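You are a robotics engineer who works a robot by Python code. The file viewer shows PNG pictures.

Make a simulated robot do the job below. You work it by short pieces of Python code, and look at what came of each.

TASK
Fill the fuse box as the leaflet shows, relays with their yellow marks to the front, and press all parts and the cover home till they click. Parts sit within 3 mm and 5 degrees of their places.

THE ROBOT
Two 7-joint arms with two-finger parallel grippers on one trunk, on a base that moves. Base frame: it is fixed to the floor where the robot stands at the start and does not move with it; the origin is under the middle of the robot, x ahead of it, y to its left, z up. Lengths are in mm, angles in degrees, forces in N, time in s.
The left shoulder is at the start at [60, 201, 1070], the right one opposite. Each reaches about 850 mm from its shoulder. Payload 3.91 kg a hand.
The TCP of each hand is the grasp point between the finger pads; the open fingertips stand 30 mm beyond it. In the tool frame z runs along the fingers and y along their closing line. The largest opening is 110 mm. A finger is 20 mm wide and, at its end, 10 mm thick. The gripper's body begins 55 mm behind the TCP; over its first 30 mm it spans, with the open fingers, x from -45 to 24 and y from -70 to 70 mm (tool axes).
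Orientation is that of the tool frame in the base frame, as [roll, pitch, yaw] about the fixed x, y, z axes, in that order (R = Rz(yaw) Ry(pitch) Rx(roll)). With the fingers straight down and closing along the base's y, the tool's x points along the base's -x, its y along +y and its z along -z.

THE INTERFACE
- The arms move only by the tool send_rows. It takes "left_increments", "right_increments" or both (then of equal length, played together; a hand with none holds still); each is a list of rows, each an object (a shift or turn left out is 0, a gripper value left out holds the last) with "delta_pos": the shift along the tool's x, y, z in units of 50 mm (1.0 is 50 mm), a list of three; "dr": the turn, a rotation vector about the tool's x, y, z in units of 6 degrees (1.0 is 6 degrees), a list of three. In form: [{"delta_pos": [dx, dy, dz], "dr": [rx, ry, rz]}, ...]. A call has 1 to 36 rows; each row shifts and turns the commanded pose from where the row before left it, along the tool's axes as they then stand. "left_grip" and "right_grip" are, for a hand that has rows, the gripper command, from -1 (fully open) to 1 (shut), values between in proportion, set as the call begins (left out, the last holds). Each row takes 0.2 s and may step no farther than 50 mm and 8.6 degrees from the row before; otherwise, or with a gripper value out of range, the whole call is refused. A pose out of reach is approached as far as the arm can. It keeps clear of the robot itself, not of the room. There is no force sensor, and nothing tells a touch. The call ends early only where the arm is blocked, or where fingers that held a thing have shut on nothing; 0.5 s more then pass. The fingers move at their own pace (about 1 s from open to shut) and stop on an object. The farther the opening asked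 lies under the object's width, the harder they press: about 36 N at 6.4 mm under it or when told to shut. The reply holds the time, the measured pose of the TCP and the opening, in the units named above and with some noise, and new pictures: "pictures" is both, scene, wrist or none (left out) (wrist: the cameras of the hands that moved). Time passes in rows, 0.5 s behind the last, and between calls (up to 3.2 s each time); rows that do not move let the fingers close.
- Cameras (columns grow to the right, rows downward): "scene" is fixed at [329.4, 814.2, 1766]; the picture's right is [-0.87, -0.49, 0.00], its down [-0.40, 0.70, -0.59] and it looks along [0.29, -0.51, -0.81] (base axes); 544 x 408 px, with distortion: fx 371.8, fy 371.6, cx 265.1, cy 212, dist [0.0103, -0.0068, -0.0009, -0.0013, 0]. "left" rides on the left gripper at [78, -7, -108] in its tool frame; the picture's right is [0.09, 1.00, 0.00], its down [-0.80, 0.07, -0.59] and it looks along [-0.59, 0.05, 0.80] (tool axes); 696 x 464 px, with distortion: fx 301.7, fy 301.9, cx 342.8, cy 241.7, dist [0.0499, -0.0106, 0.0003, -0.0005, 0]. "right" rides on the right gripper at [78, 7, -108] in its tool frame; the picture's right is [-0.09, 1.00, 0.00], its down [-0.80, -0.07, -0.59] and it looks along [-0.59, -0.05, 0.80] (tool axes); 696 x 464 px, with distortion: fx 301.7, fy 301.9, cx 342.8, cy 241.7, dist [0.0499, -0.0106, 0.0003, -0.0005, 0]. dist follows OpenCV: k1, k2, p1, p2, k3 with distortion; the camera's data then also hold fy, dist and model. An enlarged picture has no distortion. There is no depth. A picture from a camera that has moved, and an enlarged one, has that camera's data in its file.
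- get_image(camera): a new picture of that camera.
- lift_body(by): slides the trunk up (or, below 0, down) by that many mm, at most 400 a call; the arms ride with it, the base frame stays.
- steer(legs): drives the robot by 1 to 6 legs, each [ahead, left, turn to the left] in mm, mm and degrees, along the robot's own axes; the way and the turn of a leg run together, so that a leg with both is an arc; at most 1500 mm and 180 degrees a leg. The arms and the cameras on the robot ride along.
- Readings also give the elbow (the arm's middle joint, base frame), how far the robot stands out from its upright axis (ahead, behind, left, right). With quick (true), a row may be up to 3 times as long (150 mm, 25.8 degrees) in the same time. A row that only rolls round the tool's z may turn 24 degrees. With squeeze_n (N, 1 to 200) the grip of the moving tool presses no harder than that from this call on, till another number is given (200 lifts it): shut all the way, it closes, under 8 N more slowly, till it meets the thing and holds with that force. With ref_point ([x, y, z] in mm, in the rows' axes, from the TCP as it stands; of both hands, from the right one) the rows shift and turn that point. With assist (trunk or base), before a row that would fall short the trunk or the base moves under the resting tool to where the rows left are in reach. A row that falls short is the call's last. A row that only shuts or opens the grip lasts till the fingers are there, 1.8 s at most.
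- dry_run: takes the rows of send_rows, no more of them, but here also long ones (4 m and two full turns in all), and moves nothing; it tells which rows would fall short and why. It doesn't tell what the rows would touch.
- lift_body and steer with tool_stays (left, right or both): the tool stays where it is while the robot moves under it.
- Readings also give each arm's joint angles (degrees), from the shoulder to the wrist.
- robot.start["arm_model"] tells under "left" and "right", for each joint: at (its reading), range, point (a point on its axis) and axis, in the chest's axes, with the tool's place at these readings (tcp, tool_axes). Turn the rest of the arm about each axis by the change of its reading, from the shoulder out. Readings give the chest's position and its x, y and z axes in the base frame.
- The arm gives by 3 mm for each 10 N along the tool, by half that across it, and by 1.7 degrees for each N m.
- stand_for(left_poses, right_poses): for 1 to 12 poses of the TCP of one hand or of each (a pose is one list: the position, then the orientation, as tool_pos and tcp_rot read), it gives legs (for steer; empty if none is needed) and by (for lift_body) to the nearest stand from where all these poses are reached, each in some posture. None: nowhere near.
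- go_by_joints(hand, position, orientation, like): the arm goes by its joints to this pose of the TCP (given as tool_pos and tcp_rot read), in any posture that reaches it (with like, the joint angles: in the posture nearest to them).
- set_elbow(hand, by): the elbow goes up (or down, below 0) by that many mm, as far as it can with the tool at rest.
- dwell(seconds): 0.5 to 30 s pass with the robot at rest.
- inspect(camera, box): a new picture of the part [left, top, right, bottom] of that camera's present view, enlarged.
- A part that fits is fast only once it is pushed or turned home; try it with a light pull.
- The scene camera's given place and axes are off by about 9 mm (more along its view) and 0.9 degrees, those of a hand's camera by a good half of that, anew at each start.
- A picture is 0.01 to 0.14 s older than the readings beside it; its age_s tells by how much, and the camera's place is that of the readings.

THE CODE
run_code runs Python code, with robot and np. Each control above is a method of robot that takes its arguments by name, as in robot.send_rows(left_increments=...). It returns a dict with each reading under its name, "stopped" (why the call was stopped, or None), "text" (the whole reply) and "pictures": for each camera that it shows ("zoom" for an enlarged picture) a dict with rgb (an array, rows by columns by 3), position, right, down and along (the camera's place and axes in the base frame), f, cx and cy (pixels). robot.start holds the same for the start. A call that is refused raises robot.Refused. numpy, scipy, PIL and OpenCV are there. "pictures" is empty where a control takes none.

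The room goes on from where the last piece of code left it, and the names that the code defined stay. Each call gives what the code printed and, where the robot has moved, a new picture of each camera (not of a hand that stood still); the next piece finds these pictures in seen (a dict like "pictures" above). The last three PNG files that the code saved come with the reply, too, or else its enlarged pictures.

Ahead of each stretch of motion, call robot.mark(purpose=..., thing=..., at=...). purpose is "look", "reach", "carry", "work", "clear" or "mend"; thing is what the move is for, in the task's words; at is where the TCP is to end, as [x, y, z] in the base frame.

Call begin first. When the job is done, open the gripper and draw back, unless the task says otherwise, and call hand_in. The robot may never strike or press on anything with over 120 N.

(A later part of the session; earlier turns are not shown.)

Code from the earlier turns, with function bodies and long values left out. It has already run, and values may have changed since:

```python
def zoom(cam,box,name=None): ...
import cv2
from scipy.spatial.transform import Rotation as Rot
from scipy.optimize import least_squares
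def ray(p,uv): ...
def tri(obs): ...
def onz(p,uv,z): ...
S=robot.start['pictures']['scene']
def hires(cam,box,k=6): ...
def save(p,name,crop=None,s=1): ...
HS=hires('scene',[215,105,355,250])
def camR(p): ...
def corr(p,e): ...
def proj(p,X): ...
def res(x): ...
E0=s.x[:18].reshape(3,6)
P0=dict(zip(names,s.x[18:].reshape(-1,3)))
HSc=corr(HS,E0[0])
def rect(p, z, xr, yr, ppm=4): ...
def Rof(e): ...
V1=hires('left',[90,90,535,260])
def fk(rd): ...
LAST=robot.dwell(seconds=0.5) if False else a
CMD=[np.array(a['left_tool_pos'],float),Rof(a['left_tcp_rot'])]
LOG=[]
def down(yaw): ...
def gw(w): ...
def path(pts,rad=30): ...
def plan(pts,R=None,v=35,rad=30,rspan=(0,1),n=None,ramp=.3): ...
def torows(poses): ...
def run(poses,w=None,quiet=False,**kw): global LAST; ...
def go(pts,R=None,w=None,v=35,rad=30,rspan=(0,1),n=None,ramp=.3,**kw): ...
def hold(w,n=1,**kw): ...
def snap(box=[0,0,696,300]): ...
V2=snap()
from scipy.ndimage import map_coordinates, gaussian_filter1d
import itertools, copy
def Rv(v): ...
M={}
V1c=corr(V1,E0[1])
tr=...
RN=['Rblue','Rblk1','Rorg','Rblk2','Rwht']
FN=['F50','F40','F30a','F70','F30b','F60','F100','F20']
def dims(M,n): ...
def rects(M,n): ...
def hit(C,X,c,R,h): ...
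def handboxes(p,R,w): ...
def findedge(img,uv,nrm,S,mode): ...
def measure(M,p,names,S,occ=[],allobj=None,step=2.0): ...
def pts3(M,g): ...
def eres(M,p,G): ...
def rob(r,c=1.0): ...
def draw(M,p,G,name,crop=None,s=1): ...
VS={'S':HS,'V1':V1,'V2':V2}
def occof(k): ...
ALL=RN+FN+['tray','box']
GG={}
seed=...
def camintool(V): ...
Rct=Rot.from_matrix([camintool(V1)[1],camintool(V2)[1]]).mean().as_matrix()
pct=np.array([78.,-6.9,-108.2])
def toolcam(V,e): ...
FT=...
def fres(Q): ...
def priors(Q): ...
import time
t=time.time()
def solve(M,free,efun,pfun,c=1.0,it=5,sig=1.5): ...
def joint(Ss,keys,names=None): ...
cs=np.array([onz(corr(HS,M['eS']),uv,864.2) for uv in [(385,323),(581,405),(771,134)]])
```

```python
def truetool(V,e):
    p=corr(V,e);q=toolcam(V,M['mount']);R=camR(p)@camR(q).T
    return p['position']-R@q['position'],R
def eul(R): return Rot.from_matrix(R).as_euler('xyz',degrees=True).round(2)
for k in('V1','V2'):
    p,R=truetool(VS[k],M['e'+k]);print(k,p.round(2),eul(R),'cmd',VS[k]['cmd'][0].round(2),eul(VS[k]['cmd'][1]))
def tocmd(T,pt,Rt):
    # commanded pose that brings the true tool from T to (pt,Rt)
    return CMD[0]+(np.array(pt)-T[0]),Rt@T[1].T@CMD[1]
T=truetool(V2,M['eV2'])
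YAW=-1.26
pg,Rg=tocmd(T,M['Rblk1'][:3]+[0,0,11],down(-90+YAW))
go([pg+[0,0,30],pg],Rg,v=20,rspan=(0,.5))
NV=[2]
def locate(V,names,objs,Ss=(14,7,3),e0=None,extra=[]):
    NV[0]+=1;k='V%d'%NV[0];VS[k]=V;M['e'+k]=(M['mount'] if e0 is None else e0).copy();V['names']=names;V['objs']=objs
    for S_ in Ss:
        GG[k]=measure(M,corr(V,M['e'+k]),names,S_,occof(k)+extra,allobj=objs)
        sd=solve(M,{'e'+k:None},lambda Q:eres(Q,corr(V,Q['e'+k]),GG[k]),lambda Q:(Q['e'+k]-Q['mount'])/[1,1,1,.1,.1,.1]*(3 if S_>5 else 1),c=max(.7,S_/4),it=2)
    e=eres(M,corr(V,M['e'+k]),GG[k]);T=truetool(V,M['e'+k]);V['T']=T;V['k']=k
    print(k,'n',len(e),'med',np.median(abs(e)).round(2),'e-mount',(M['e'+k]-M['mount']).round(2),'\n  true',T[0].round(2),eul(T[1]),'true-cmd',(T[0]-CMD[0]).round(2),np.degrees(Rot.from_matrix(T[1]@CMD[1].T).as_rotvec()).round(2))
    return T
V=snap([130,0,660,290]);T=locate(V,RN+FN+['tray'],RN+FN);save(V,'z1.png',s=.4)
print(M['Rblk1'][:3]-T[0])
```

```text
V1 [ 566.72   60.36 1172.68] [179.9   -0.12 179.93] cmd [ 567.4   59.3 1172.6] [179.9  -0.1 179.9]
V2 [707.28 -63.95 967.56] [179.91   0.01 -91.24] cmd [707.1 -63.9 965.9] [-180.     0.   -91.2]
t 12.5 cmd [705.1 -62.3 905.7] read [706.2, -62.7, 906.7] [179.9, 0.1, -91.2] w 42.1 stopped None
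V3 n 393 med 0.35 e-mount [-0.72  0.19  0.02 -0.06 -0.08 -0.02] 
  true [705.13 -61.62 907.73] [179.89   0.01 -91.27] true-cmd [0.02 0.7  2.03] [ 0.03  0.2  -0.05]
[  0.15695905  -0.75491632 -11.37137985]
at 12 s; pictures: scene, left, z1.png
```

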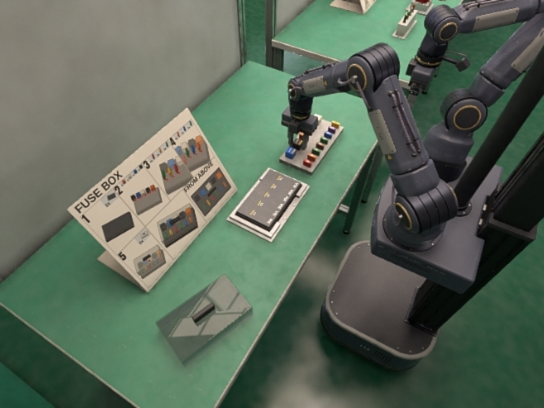

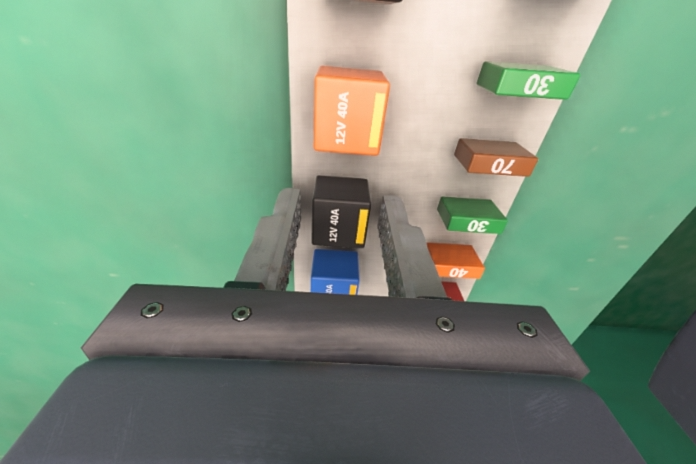

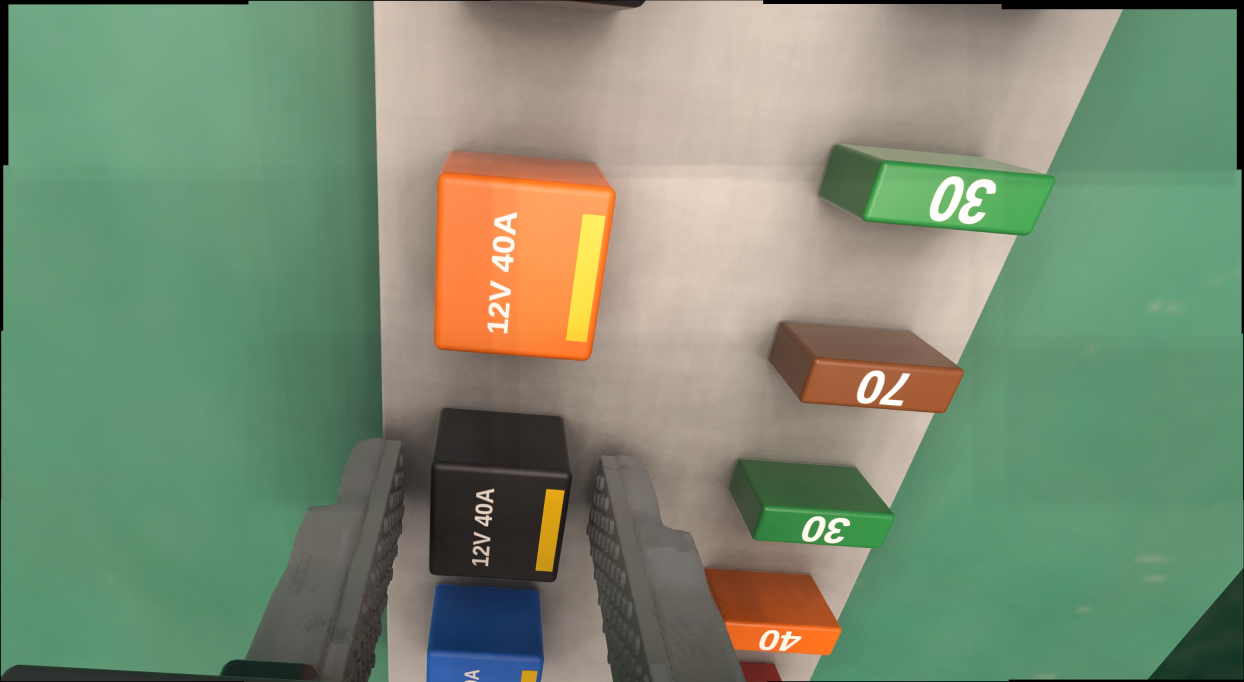

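```python
def boxpt(x,y,z=0): return M['box'][:3]+Rv(M['box'][3:])@[x,y,z]
def Ksock(i): return boxpt(M['print'][0],(3-i)*40)
def Fsock(i): return boxpt(M['print'][9],(3.5-i)*32)
def fitpart(n,V,guess,objs,Ss=(10,5,3),sig=[1,1,1,1,1,1],SV=None):
    k=V['k'];p=corr(V,M['e'+k]);M[n]=guess.copy();T=V['T'];w=V['rd']['left_width']
    occ=handboxes(T[0],T[1],w)
    for S_ in Ss:
        G=measure(M,p,[n],S_,occ,allobj=objs,step=1)
        if SV is not None: ps=corr(SV,M['eS']);G2=measure(M,ps,[n],min(S_,3),occ,allobj=objs,step=1)
        else: ps=p;G2=[]
        sd=solve(M,{n:None},lambda Q:np.r_[eres(Q,p,G),eres(Q,ps,G2)],lambda Q:(Q[n]-guess)/sig,c=max(.7,S_/4),it=2)
    e=eres(M,p,G);e2=eres(M,ps,G2)
    print(n,M[n].round(2),'sd',sd.round(2),'n',len(e),np.median(abs(e)).round(2),len(e2),np.median(abs(e2)).round(2) if len(e2) else '')
    return G,G2
def intool(n,T): return T[1].T@(M[n][:3]-T[0]),T[1].T@Rv(M[n][3:])
def fromtool(H,T): return np.r_[T[0]+T[1]@H[0],np.degrees(Rot.from_matrix(T[1]@H[1]).as_rotvec())]
hold(0)
V=snap([130,0,660,290]);T=locate(V,[n for n in RN+FN if n!='Rblk1']+['tray'],RN+FN)
TRAY0={n:M[n].copy() for n in RN+FN}
G,_=fitpart('Rblk1',V,M['Rblk1'],RN+FN,sig=[.5,.5,.2,.5,.5,.5])
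H=intool('Rblk1',T);print(H[0],eul(H[1]))
if 24<LAST['left_width']<29:
    ph,Rh=tocmd(T,Ksock(1)+[0,0,27.2+24]-down(-90+YAW)@H[0],down(-90+YAW))
    robot.mark(purpose='carry',thing='black relay',at=(ph-[0,0,24]).round().tolist())
    go([[*CMD[0][:2],CMD[0][2]+22],[*CMD[0][:2],985],[*ph[:2],985],ph],Rh,rad=[1,50,35],v=40)
    V=snap([130,0,660,290]);T=locate(V,['box'],[],Ss=(12,6,3));save(V,'z1.png',s=.45)
    SV=hires('scene',[220,165,310,233]);save(SV,'z2.png',s=2)
    G,G2=fitpart('Rblk1',V,fromtool(H,T),[],SV=SV)
    H2=intool('Rblk1',T);print(H2[0],eul(H2[1]),Ksock(1))
```

```text
t 13.5 cmd [705.1 -62.3 905.7] read [706.4, -62.6, 907.2] [179.9, 0.0, -91.2] w 26.5 stopped None
V4 n 314 med 0.33 e-mount [-0.7   0.98 -0.31 -0.03 -0.08 -0.  ] 
  true [705.31 -61.48 908.13] [179.85  -0.09 -91.27] true-cmd [0.2  0.85 2.43] [-0.07  0.24 -0.05]
Rblk1 [705.23 -62.21 896.14  -0.17   0.02  -1.49] sd [0.03 0.1  0.11 0.2  0.15 0.16] n 114 0.33 0 
[ 0.71869092  0.03238611 11.99429784] [179.92   0.14 -89.79]
t 17.5 cmd [708.4 267.5 947.5] read [707.3, 267.4, 945.7] [-179.8, 0.2, -91.3] w 26.5 stopped None
V5 n 110 med 0.45 e-mount [ 0.89 -0.29 -2.07  0.06  0.04 -0.11] 
  true [706.82 265.49 947.3 ] [-179.91   -0.06  -91.13] true-cmd [-1.53 -2.   -0.17] [-0.13  0.15  0.07]
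Rblk1 [706.82 264.58 935.6   -0.14  -0.12  -1.39] sd [0.03 0.11 0.13 0.21 0.14 0.16] n 116 0.16 23 3.71
[ 0.89983305  0.00765519 11.69913352] [179.92   0.03 -89.74] [708.50637329 267.61442984 886.7058852 ]
at 18 s; pictures: scene, left, z1.png, z2.png
```

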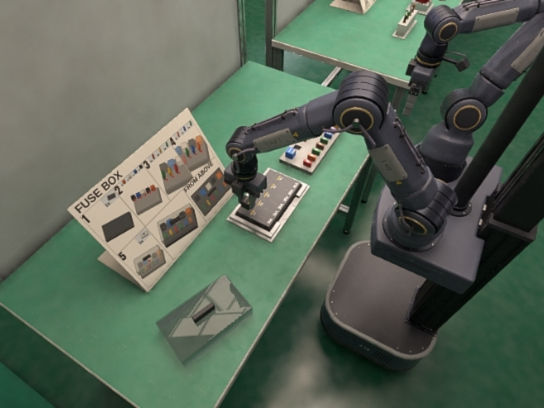

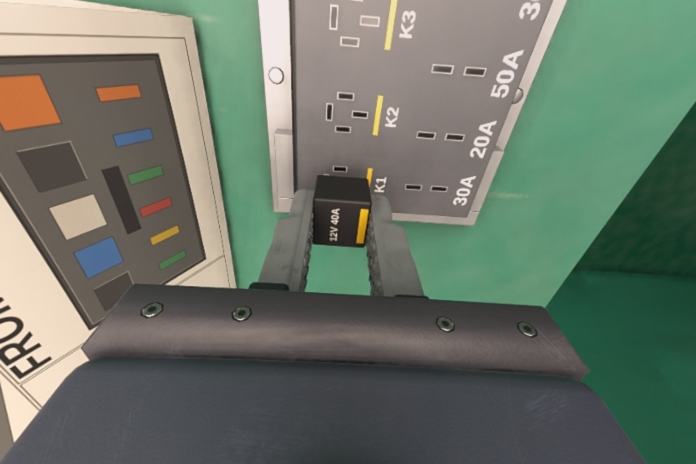

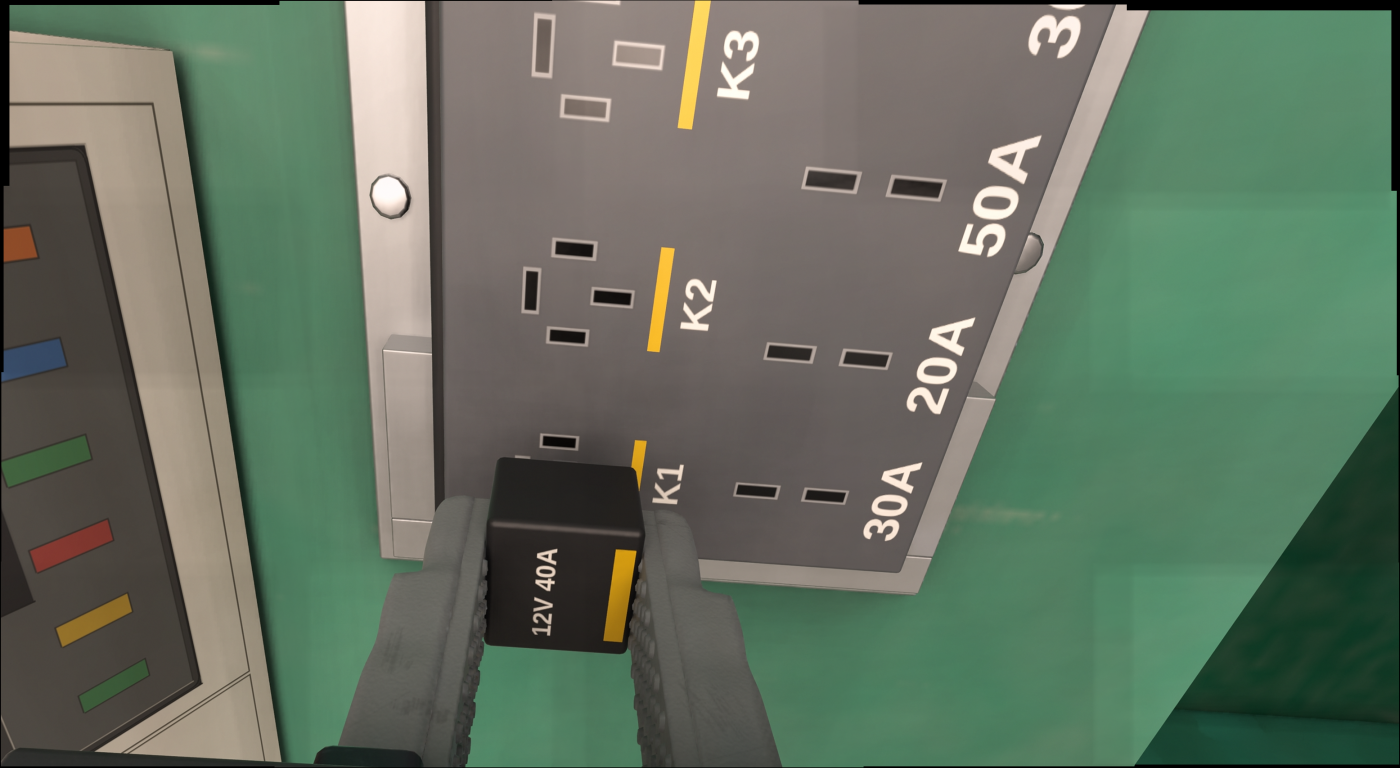

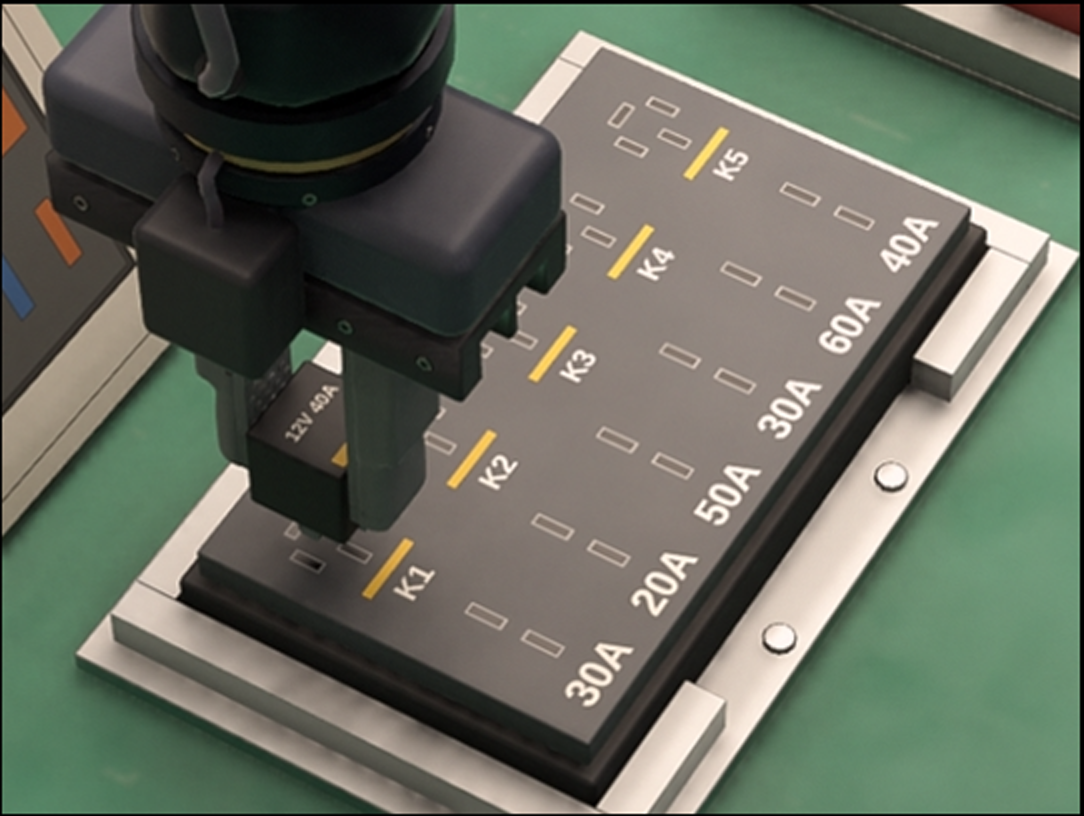

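```python
def boxview(p,ppm=5,xr=(-60,60),yr=(-104,104),z=0):
    xs=np.arange(xr[1],xr[0],-1/ppm);ys=np.arange(yr[1],yr[0],-1/ppm)
    L=np.stack(list(np.meshgrid(xs,ys,indexing='ij'))+[np.full((len(xs),len(ys)),float(z))],-1)
    X=M['box'][:3]+L@Rv(M['box'][3:]).T;uv=proj(p,X).astype(np.float32);uv[(X-p['position'])@p['along']<10]=-10
    return cv2.remap(cv2.GaussianBlur(p['rgb'],(0,0),.8),uv[...,0],uv[...,1],cv2.INTER_LINEAR),L,X
def coarse(V,objs=[],extra=[]):
    p=corr(V,M['mount']);im,L,X=boxview(p);g=im[...,:2].astype(np.float32).mean(2)
    tm=np.zeros(g.shape,np.float32)
    for x,y,a_,b_ in rects(M,'box'):
        dx,dy=abs(L[...,0]-x),abs(L[...,1]-y);tm[(dx<a_/2)&(dy<b_/2)]=1
        if b_<15: tm[(dx<a_/2-.6)&(dy<b_/2-.6)]=0
    ok=(g>0)&(abs(L[...,0])<50)&(abs(L[...,1])<95)
    occ=handboxes(np.array(V['rd']['left_tool_pos']),Rof(V['rd']['left_tcp_rot']),V['rd']['left_width'])+extra+[(M[m][:3]-[0,0,dims(M,m)[2]/2],Rv(M[m][3:]),dims(M,m)[:3]/2+2) for m in objs]
    for b in occ: ok&=~hit(p['position'],X,*b)
    ok=cv2.erode(ok.astype(np.uint8),np.ones((9,9)))
    hp=lambda a_:cv2.GaussianBlur(a_,(0,0),1)-cv2.GaussianBlur(a_,(0,0),4)
    A=np.clip(hp(g),-25,25)*ok;B=hp(tm);cc=cv2.matchTemplate(A.astype(np.float32),B[25:-25,25:-25],cv2.TM_CCORR)
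    i,j=np.unravel_index(cc.argmax(),cc.shape);d=Rv(M['box'][3:])@[(i-25)/5,(j-25)/5,0]
    e=M['mount'].copy();e[:3]+=camR(V).T@d;return e
def heldbox(V,H,n):
    p=np.array(V['rd']['left_tool_pos']);R=Rof(V['rd']['left_tcp_rot']);d=dims(M,n)
    return [(p+R@(H[0]-H[1][:,2]*d[2]/2),R@H[1],d[:3]/2+2)]
del VS[V['k']]
ex=heldbox(V,H,'Rblk1');e0=coarse(V,[],ex);print(e0-M['mount'])
T=locate(V,['box'],[],Ss=(10,6,4,3),e0=e0,extra=ex)
draw(M,corr(V,M['e'+V['k']]),GG[V['k']],'z1.png',(950,0,2350,1250),.9)
G,G2=fitpart('Rblk1',V,fromtool(H,T),[])
H2=intool('Rblk1',T);print(H2[0],eul(H2[1]),Ksock(1))
def wire(p,n,im=None,s=1,off=(0,0),col=(0,255,255)):
    d=dims(M,n);R=Rv(M[n][3:]);C_=np.array(list(itertools.product((-.5,.5),(-.5,.5),(0,-1))))
    uv=(proj(p,M[n][:3]+(C_*d[:3])@R.T)-off+.5)*s-.5
    for i in range(8):
        for j in range(i):
            if (C_[i]!=C_[j]).sum()==1: cv2.line(im,tuple((uv[i]*16).round().astype(int).tolist()),tuple((uv[j]*16).round().astype(int).tolist()),col,1,cv2.LINE_AA,4)
def scenelook(X,name,wires=[],half=70,s=5):
    q=corr(S,M['eS']);u,v=proj(q,X);SV=hires('scene',[u-45,v-34,u+45,v+34]);ps=corr(SV,M['eS']);u,v=proj(ps,X).astype(int)
    im=cv2.resize(SV['rgb'][v-half:v+half,u-half:u+half],None,fx=s,fy=s,interpolation=cv2.INTER_CUBIC)
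    im=(255*(im/255.)**.7).astype(np.uint8);im2=im.copy()
    for n in wires: wire(ps,n,im2,s,(u-half,v-half))
    save(np.hstack([im,im2]) if wires else im,name);return SV
SV=scenelook(M['Rblk1'][:3]-[0,0,25],'z2.png',['Rblk1'])
```

```text
[0.65597517 1.33881966 0.98856385 0.         0.         0.        ]
V6 n 217 med 0.77 e-mount [ 0.59  1.71 -0.37 -0.06 -0.02  0.02] 
  true [707.09 268.35 947.29] [-179.94    0.05  -91.28] true-cmd [-1.26  0.86 -0.18] [-0.02  0.18 -0.07]
Rblk1 [707.07 267.46 935.59  -0.03  -0.07  -1.52] sd [0.03 0.11 0.13 0.21 0.14 0.16] n 116 0.17 0 
[ 0.90418066  0.00800592 11.69467442] [179.92   0.01 -89.76] [708.50637329 267.61442984 886.7058852 ]
at 18 s; pictures: z1.png, z2.png
```

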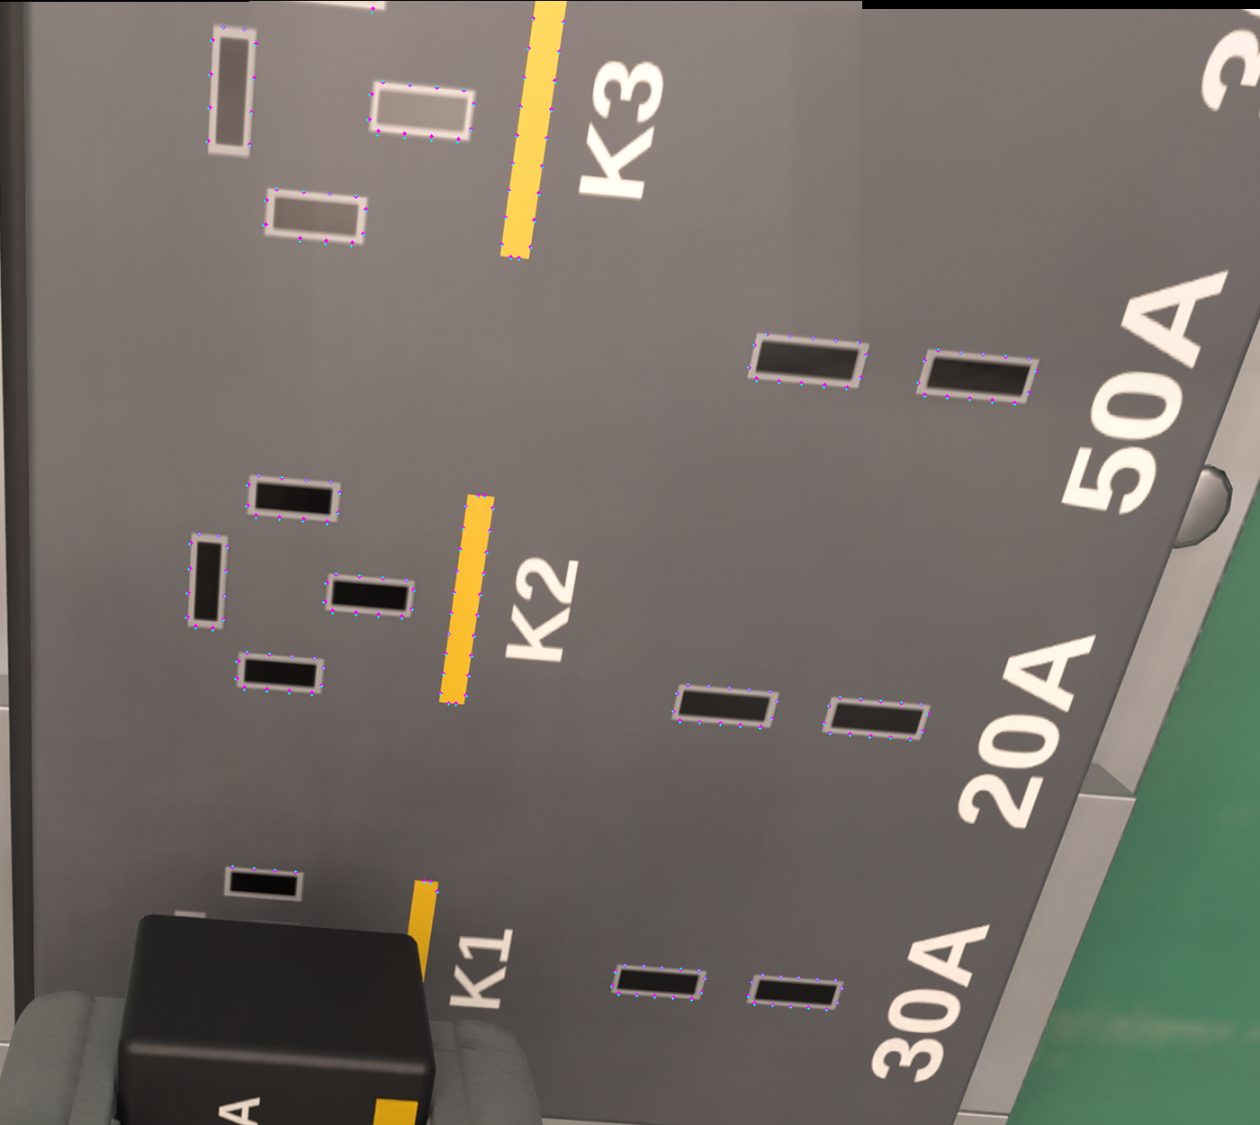

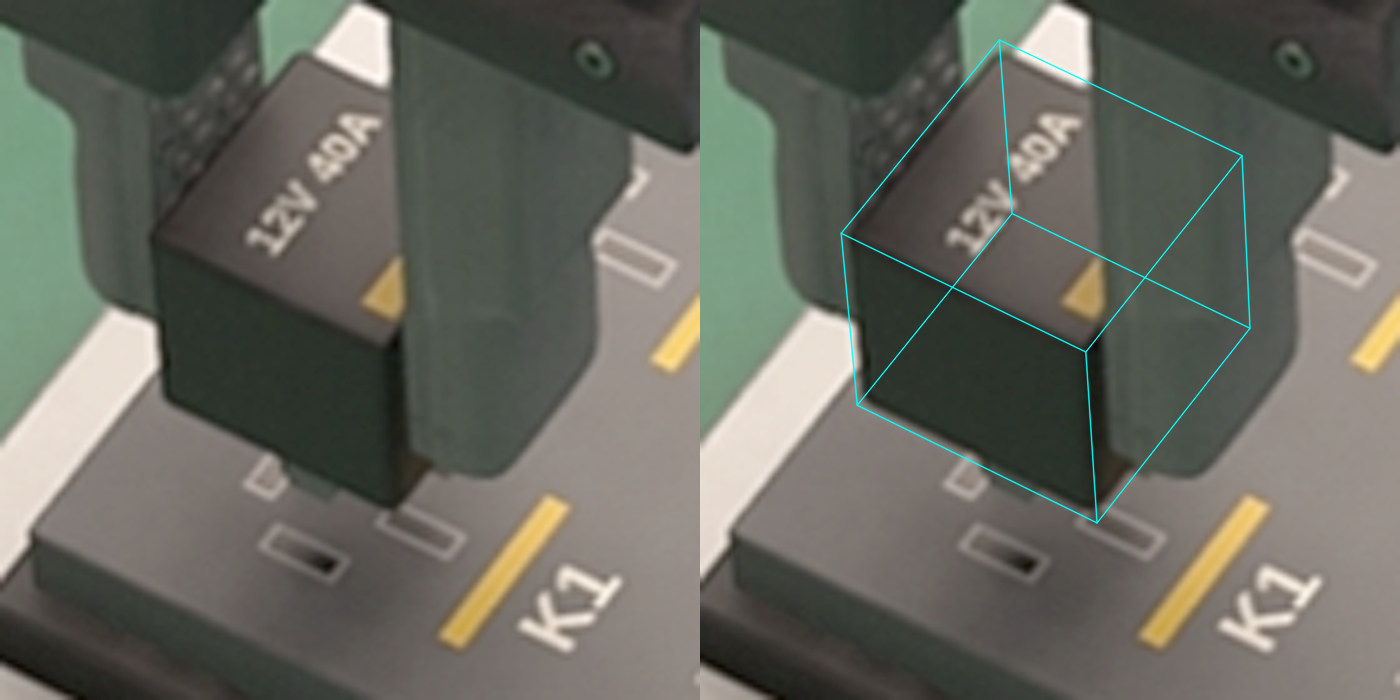

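```python
k=V['k']
solve(M,{'e'+k:None,'print':list(range(1,13))},lambda Q:eres(Q,corr(V,Q['e'+k]),GG[k]),lambda Q:(Q['e'+k]-Q['mount'])/[1,1,1,.1,.1,.1],c=1,it=3)
print(M['print'].round(2),np.median(abs(eres(M,corr(V,M['e'+k]),GG[k]))))
PLACED=[]
def atbox(n,H,pic=None,box=[130,0,660,290]):
    global V,T
    V=snap(box);ex=heldbox(V,H,n) if H is not None else [];objs=PLACED+([n] if H is None and n not in PLACED else [])
    T=locate(V,['box'],objs,Ss=(10,6,4,3),e0=coarse(V,objs,ex),extra=ex)
    fitpart(n,V,fromtool(H,T) if H is not None else M[n],PLACED)
    H2=intool(n,T);print('  in tool',H2[0].round(2),eul(H2[1]),' off socket',(M[n][:3]-SOCK-[0,0,dims(M,n)[2]]).round(2))
    if pic: save(V,pic,s=.45)
    return H2
def aim(n,H,gap):
    Rt=Rv(M['box'][3:])@H[1].T
    return tocmd(T,SOCK+[0,0,dims(M,n)[2]+gap]-Rt@H[0],Rt)
n='Rblk1';SOCK=Ksock(1)
H=atbox(n,H)
p,R=aim(n,H,13.5)
go([p+[0,0,4],p],R,v=4)
H=atbox(n,H)
SV=scenelook(M[n][:3]-[0,0,25],'z2.png',[n])
```

```text
[ 31.3    8.01  -8.44   8.36 -18.22   2.64  20.15   8.81   3.51 -23.69   8.1   10.63   3.66  40.    32.  ] 0.14334129095703427
V7 n 219 med 0.15 e-mount [ 0.4   1.72 -0.24 -0.07  0.02 -0.  ] 
  true [707.15 268.46 947.2 ] [-179.97    0.06  -91.23] true-cmd [-1.2   0.98 -0.26] [-0.01  0.21 -0.03]
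Rblk1 [707.13 267.57 935.5   -0.02  -0.04  -1.47] sd [0.03 0.11 0.13 0.21 0.14 0.16] n 116 0.17 0 
  in tool [ 0.9   0.01 11.7 ] [179.92   0.01 -89.76]  off socket [-1.37 -0.04 21.53]
t 18.4 cmd [709.7 267.5 939.4] read [709.5, 269.0, 939.9] [-179.8, 0.2, -91.3] w 26.5 stopped None
V8 n 224 med 0.15 e-mount [-0.91 -0.53  0.36  0.01  0.03 -0.05] 
  true [709.6  268.43 940.49] [-179.91    0.08  -91.25] true-cmd [-0.13  0.91  1.06] [-0.01  0.1  -0.27]
Rblk1 [709.59 267.56 928.76   0.03  -0.09  -1.46] sd [0.03 0.12 0.13 0.22 0.14 0.16] n 116 0.19 0 
  in tool [ 0.89  0.01 11.73] [179.95  -0.01 -89.79]  off socket [ 1.08 -0.06 14.79]
at 18 s; pictures: scene, left, z2.png
```

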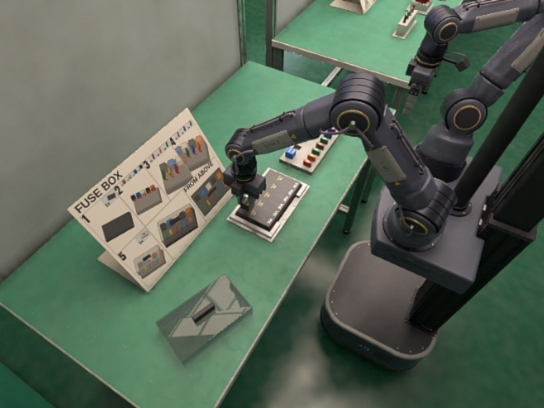

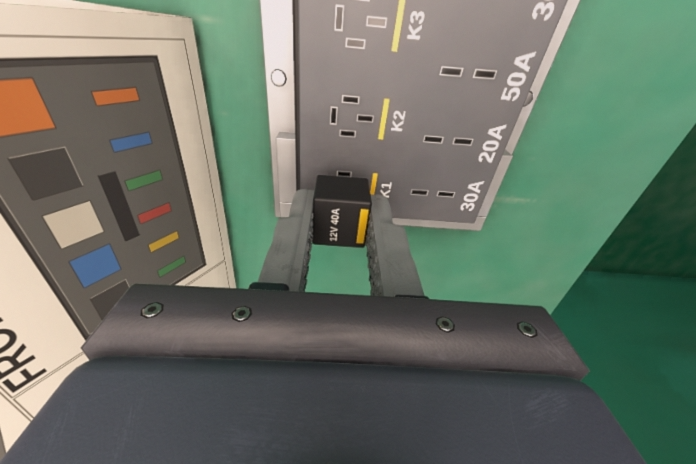

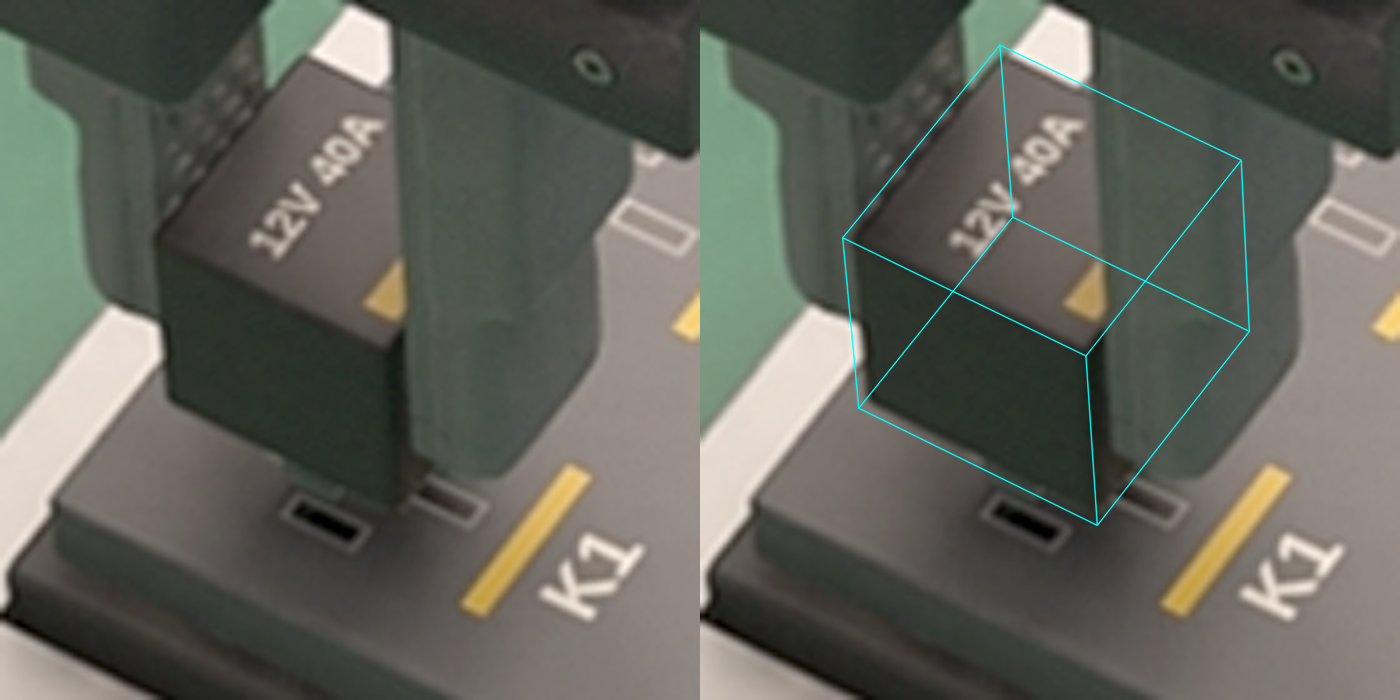

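```python
for l in LOG[-2:]: print(l[2]['left_joint angles'],l[2]['chest position'],l[2]['chest axes'][2])
def wait(s=0.5):
    global LAST
    LAST=robot.dwell(seconds=s);print('t',LAST['clock'],LAST['left_tool_pos'],LAST['left_tcp_rot'],LAST['left_joint angles'],LAST['chest position'])
wait(.5);H=atbox(n,H)
```

```text
[-8.0, 35.3, -25.2, 89.8, -6.8, 53.0, 80.2] [204.3, -38.7, 1070.8] [0.0012, 0.0001, 1.0]
[-6.5, 36.0, -23.5, 89.5, -7.7, 52.4, 80.9] [204.3, -38.7, 1070.8] [0.0012, 0.0001, 1.0]
t 18.9 [709.5, 269.0, 940.0] [-179.8, 0.2, -91.3] [-6.5, 36.0, -23.5, 89.5, -7.7, 52.4, 81.0] [204.3, -38.7, 1070.8]
V9 n 224 med 0.15 e-mount [-0.98 -0.59  0.28  0.01  0.03 -0.05] 
  true [709.59 268.47 940.65] [-179.9     0.1   -91.25] true-cmd [-0.14  0.95  1.22] [ 0.01  0.1  -0.26]
Rblk1 [709.58 267.6  928.93   0.05  -0.08  -1.45] sd [0.03 0.11 0.13 0.22 0.14 0.16] n 116 0.18 0 
  in tool [ 0.89  0.01 11.72] [179.95  -0.02 -89.8 ]  off socket [ 1.07 -0.02 14.96]
at 19 s; pictures: scene, 259_zoom.png, 260_zoom.png, 261_zoom.png
```

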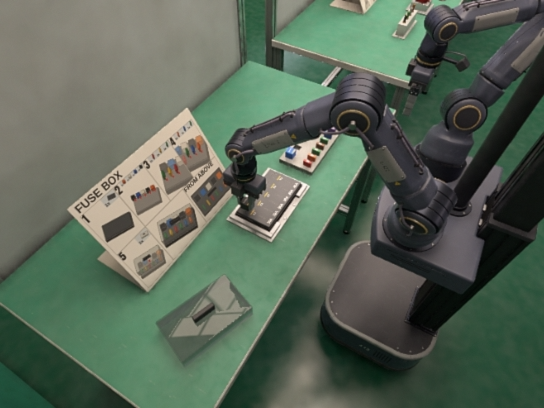

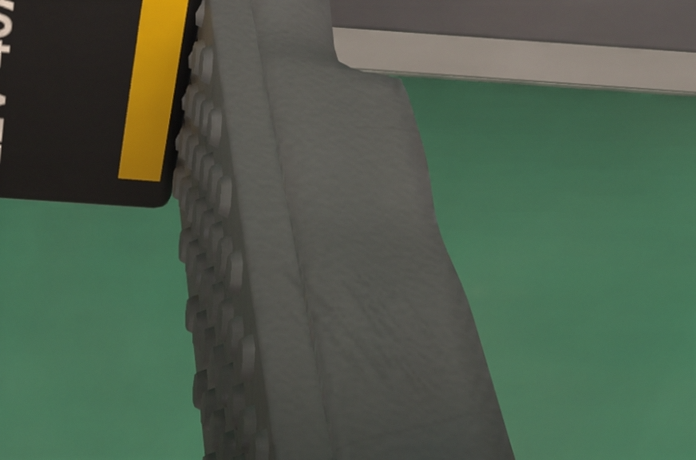

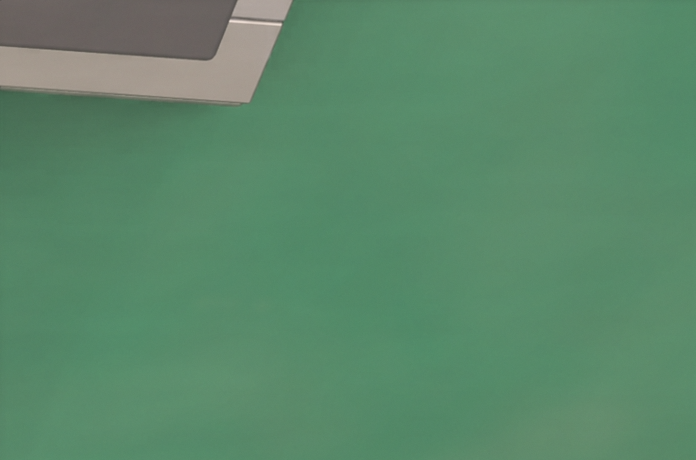

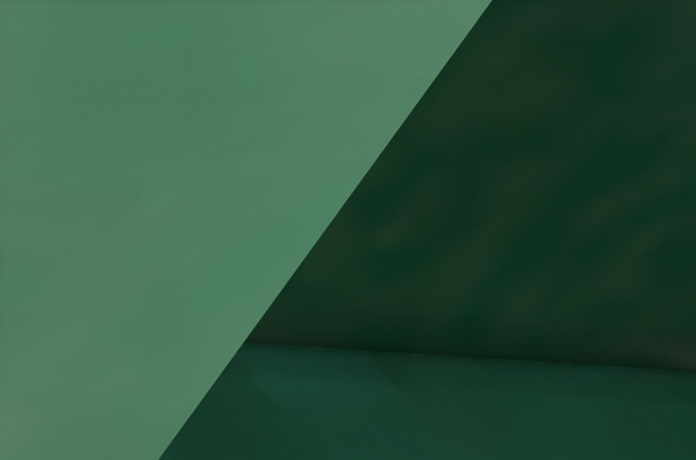

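```python
p,R=aim(n,H,7)
go([p+[0,0,6],p],R,v=2.5,rad=1)
H=atbox(n,H)
print(LAST['left_joint angles'])
SV=scenelook(M[n][:3]-[0,0,25],'z2.png',[n],s=4)
```

```text
t 20.2 cmd [708.7 267.5 931.5] read [708.0, 267.2, 932.6] [-179.6, 0.3, -90.7] w 26.5 stopped None
V10 n 214 med 0.16 e-mount [-0.88  0.47 -0.21 -0.01 -0.05  0.05] 
  true [708.31 268.45 933.07] [-179.83    0.24  -90.76] true-cmd [-0.36  0.91  1.59] [ 0.2  -0.05  0.02]
Rblk1 [708.32 267.65 921.27   0.27  -0.23  -1.  ] sd [0.03 0.12 0.13 0.23 0.14 0.17] n 114 0.18 0 
  in tool [ 0.86  0.02 11.8 ] [-179.97    0.06  -89.76]  off socket [-0.19  0.03  7.3 ]
[-6.5, 36.6, -23.7, 90.3, -7.6, 50.9, 81.5]
at 20 s; pictures: scene, left, z2.png
```

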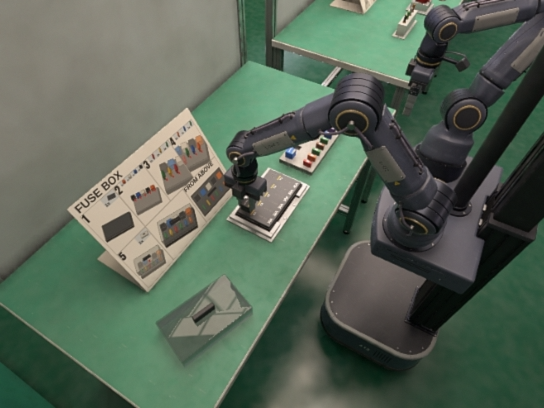

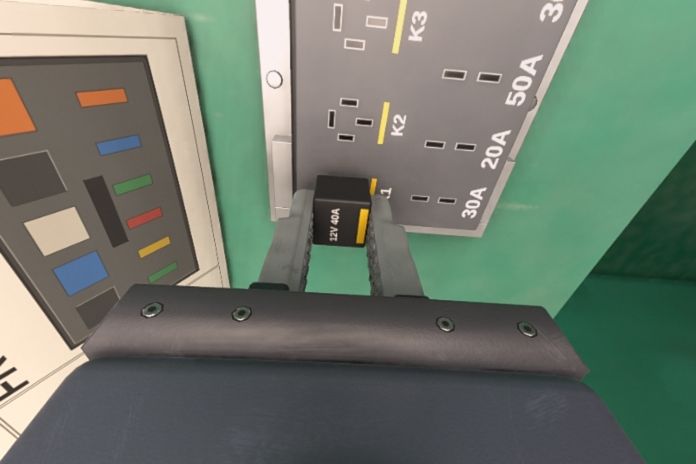

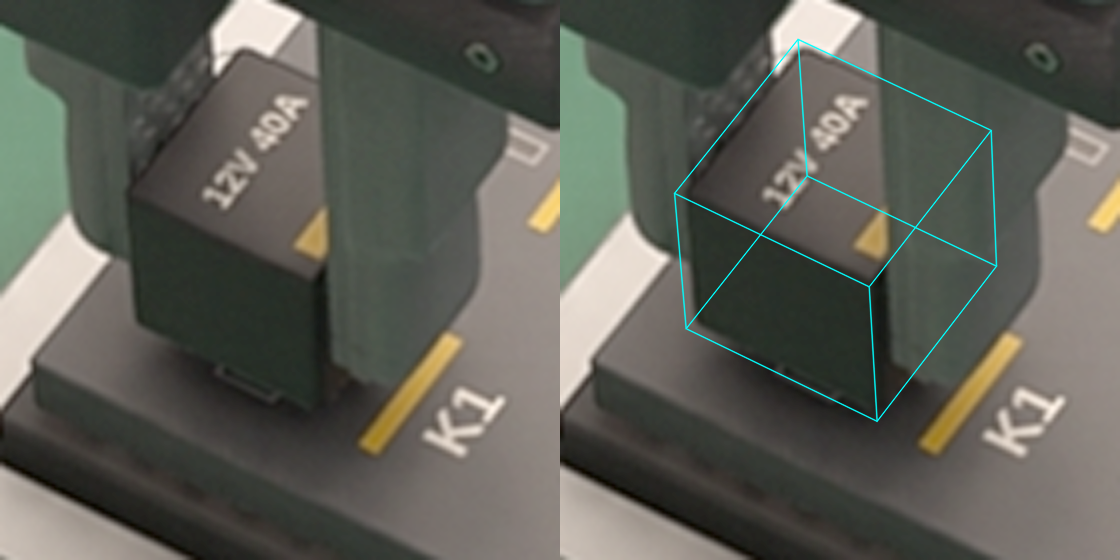

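```python
robot.mark(purpose='work',thing='black relay',at=(T[0]-[0,0,7.3]).round().tolist())
p,R=aim(n,H,0);R=Rot.from_matrix([R,CMD[1]]).mean().as_matrix();seat=p.copy()
go([p-[0,0,9]],R,v=4)
H=atbox(n,H)
SV=scenelook(M[n][:3]-[0,0,25],'z2.png',[n],s=4)
```

```text
t 21.5 cmd [708.9 267.6 915.2] read [709.3, 267.3, 924.0] [-179.8, 0.0, -90.8] w 26.5 stopped None
V11 n 214 med 0.2 e-mount [-1.02  0.15 -0.23 -0.02 -0.05  0.11] 
  true [708.45 268.66 924.99] [-179.95    0.01  -90.83] true-cmd [-0.47  1.09  9.81] [ 0.1  -0.05  0.08]
Rblk1 [708.42 267.88 913.1   -0.04  -0.21  -1.07] sd [0.03 0.13 0.14 0.23 0.15 0.17] n 115 0.18 0 
  in tool [ 0.78  0.03 11.89] [179.96   0.15 -89.75]  off socket [-0.09  0.27 -0.87]
at 22 s; pictures: scene, left, z2.png
```

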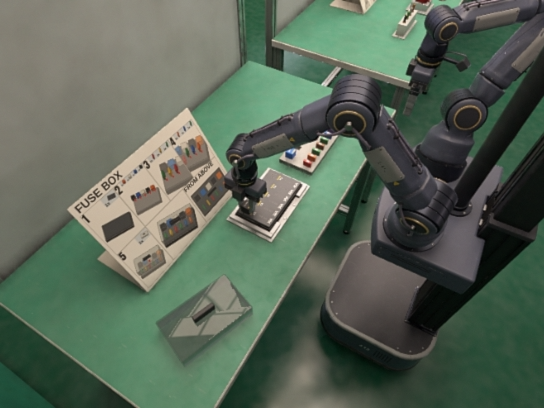

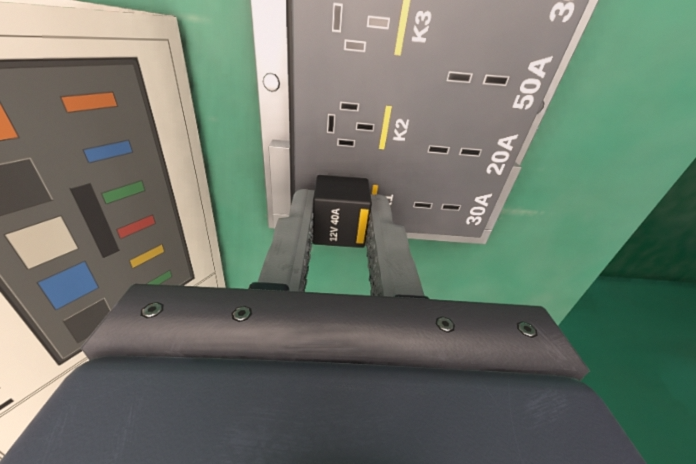

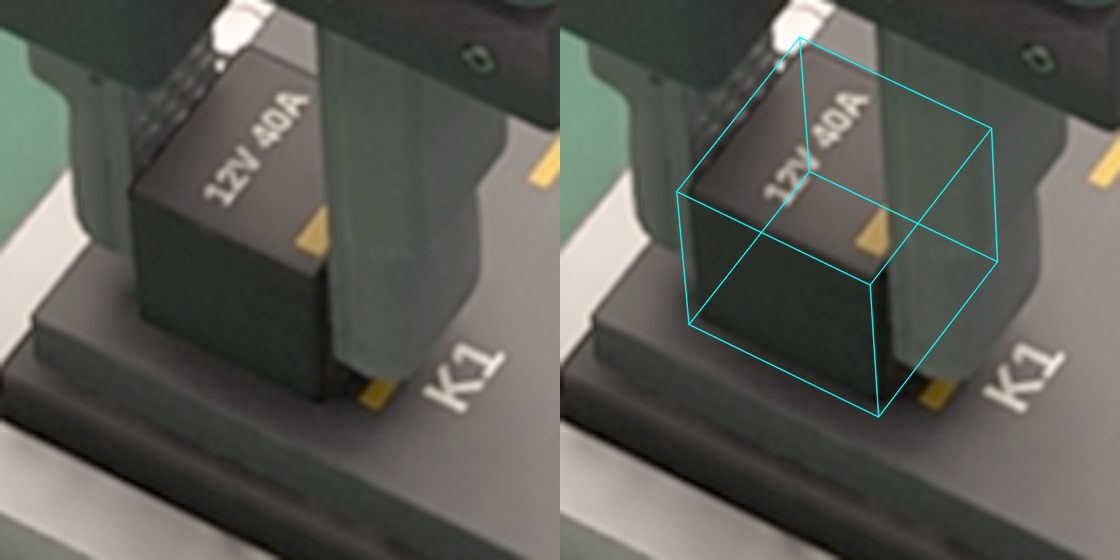

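```python
go([seat+[0,0,2.3]],v=5)
H=atbox(n,H)
SV=scenelook(M[n][:3]-[0,0,25],'z2.png',[n],s=3)
```

```text
t 22.6 cmd [708.9 267.6 926.5] read [707.8, 269.1, 925.7] [-179.9, -0.1, -90.8] w 26.5 stopped None
V12 n 214 med 0.26 e-mount [-1.69 -0.66  1.08  0.04  0.01  0.06] 
  true [708.64 268.86 925.21] [179.85  -0.25 -90.92] true-cmd [-0.28  1.29 -1.26] [-0.16  0.16 -0.02]
Rblk1 [708.56 268.03 913.32  -0.31   0.02  -1.15] sd [0.03 0.12 0.14 0.22 0.15 0.17] n 115 0.19 0 
  in tool [ 0.78  0.03 11.89] [179.94   0.13 -89.76]  off socket [ 0.06  0.42 -0.65]
at 23 s; pictures: scene, z2.png
```

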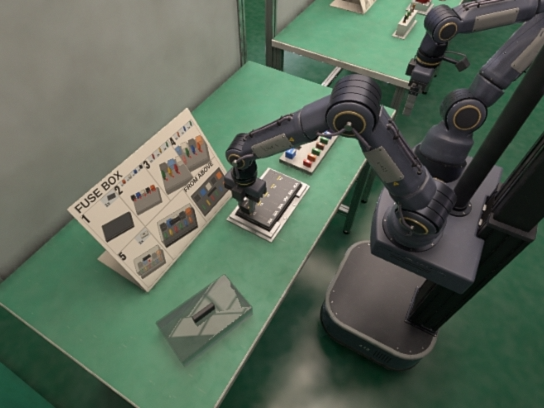

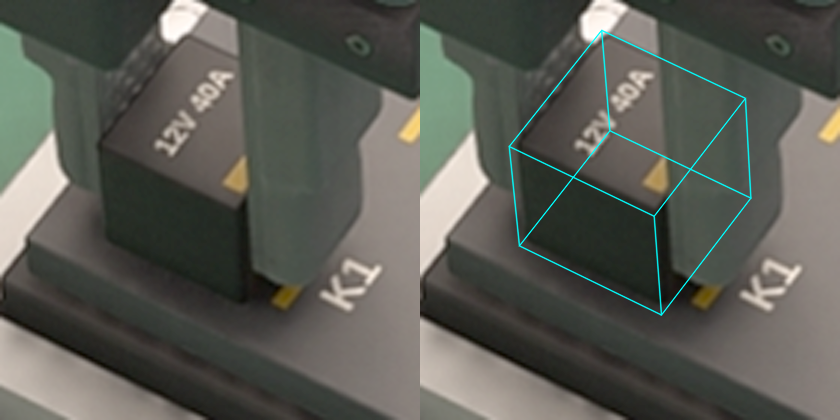

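```python
PLACED.append(n)
LABEL={'Rblue':'blue relay','Rblk1':'black relay','Rorg':'orange relay','Rblk2':'black relay','Rwht':'white relay','F50':'red 50 A fuse','F40':'orange 40 A fuse','F30a':'green 30 A fuse','F30b':'green 30 A fuse','F60':'blue 60 A fuse','F20':'yellow 20 A fuse'}
OFFT=np.array([.1,.7,2.0]);OFFB=np.array([-.6,.9,.5])
def ontray(): return [m for m in RN+FN if m not in PLACED]
def attray(n,pic='z1.png',box=[130,0,660,290]):
    global V,T
    V=snap(box);T=locate(V,ontray()+['tray'],ontray(),Ss=(30,16,8,4,3))
    print('  part in tool',intool(n,T)[0].round(2),eul(intool(n,T)[1]))
    draw(M,corr(V,M['e'+V['k']]),GG[V['k']],pic,s=.35)
def nextpart(prev,n,w,yaw,dz,zc=975):
    robot.mark(purpose='clear',thing=LABEL[prev],at=CMD[0].round().tolist())
    hold(w)
    pg=M[n][:3]+[0,0,dz]-OFFT
    robot.mark(purpose='reach',thing=LABEL[n],at=pg.round().tolist())
    go([[*CMD[0][:2],zc],[*pg[:2],zc],pg],down(yaw+YAW),rad=[28,42],v=42,rspan=(.15,.8))
nextpart('Rblk1','Rblue',42,-90,11.5);n='Rblue';attray(n)
```

```text
t 23.4 cmd [708.9 267.6 926.5] read [708.4, 267.3, 925.9] [-179.9, -0.1, -90.8] w 41.7 stopped None
t 26.4 cmd [706.3 -13.1 905.9] read [703.7, -12.4, 905.2] [179.9, 0.1, -91.3] w 41.7 stopped None
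V13 n 295 med 0.38 e-mount [-0.58  0.71 -0.57 -0.01 -0.04 -0.01] 
  true [704.42 -12.36 906.42] [179.82   0.01 -91.31] true-cmd [-1.89  0.7   0.56] [ 0.02  0.18 -0.05]
  part in tool [-0.05 -2.02 10.05] [179.99   0.18 -90.07]
at 26 s; pictures: scene, left, z1.png
```

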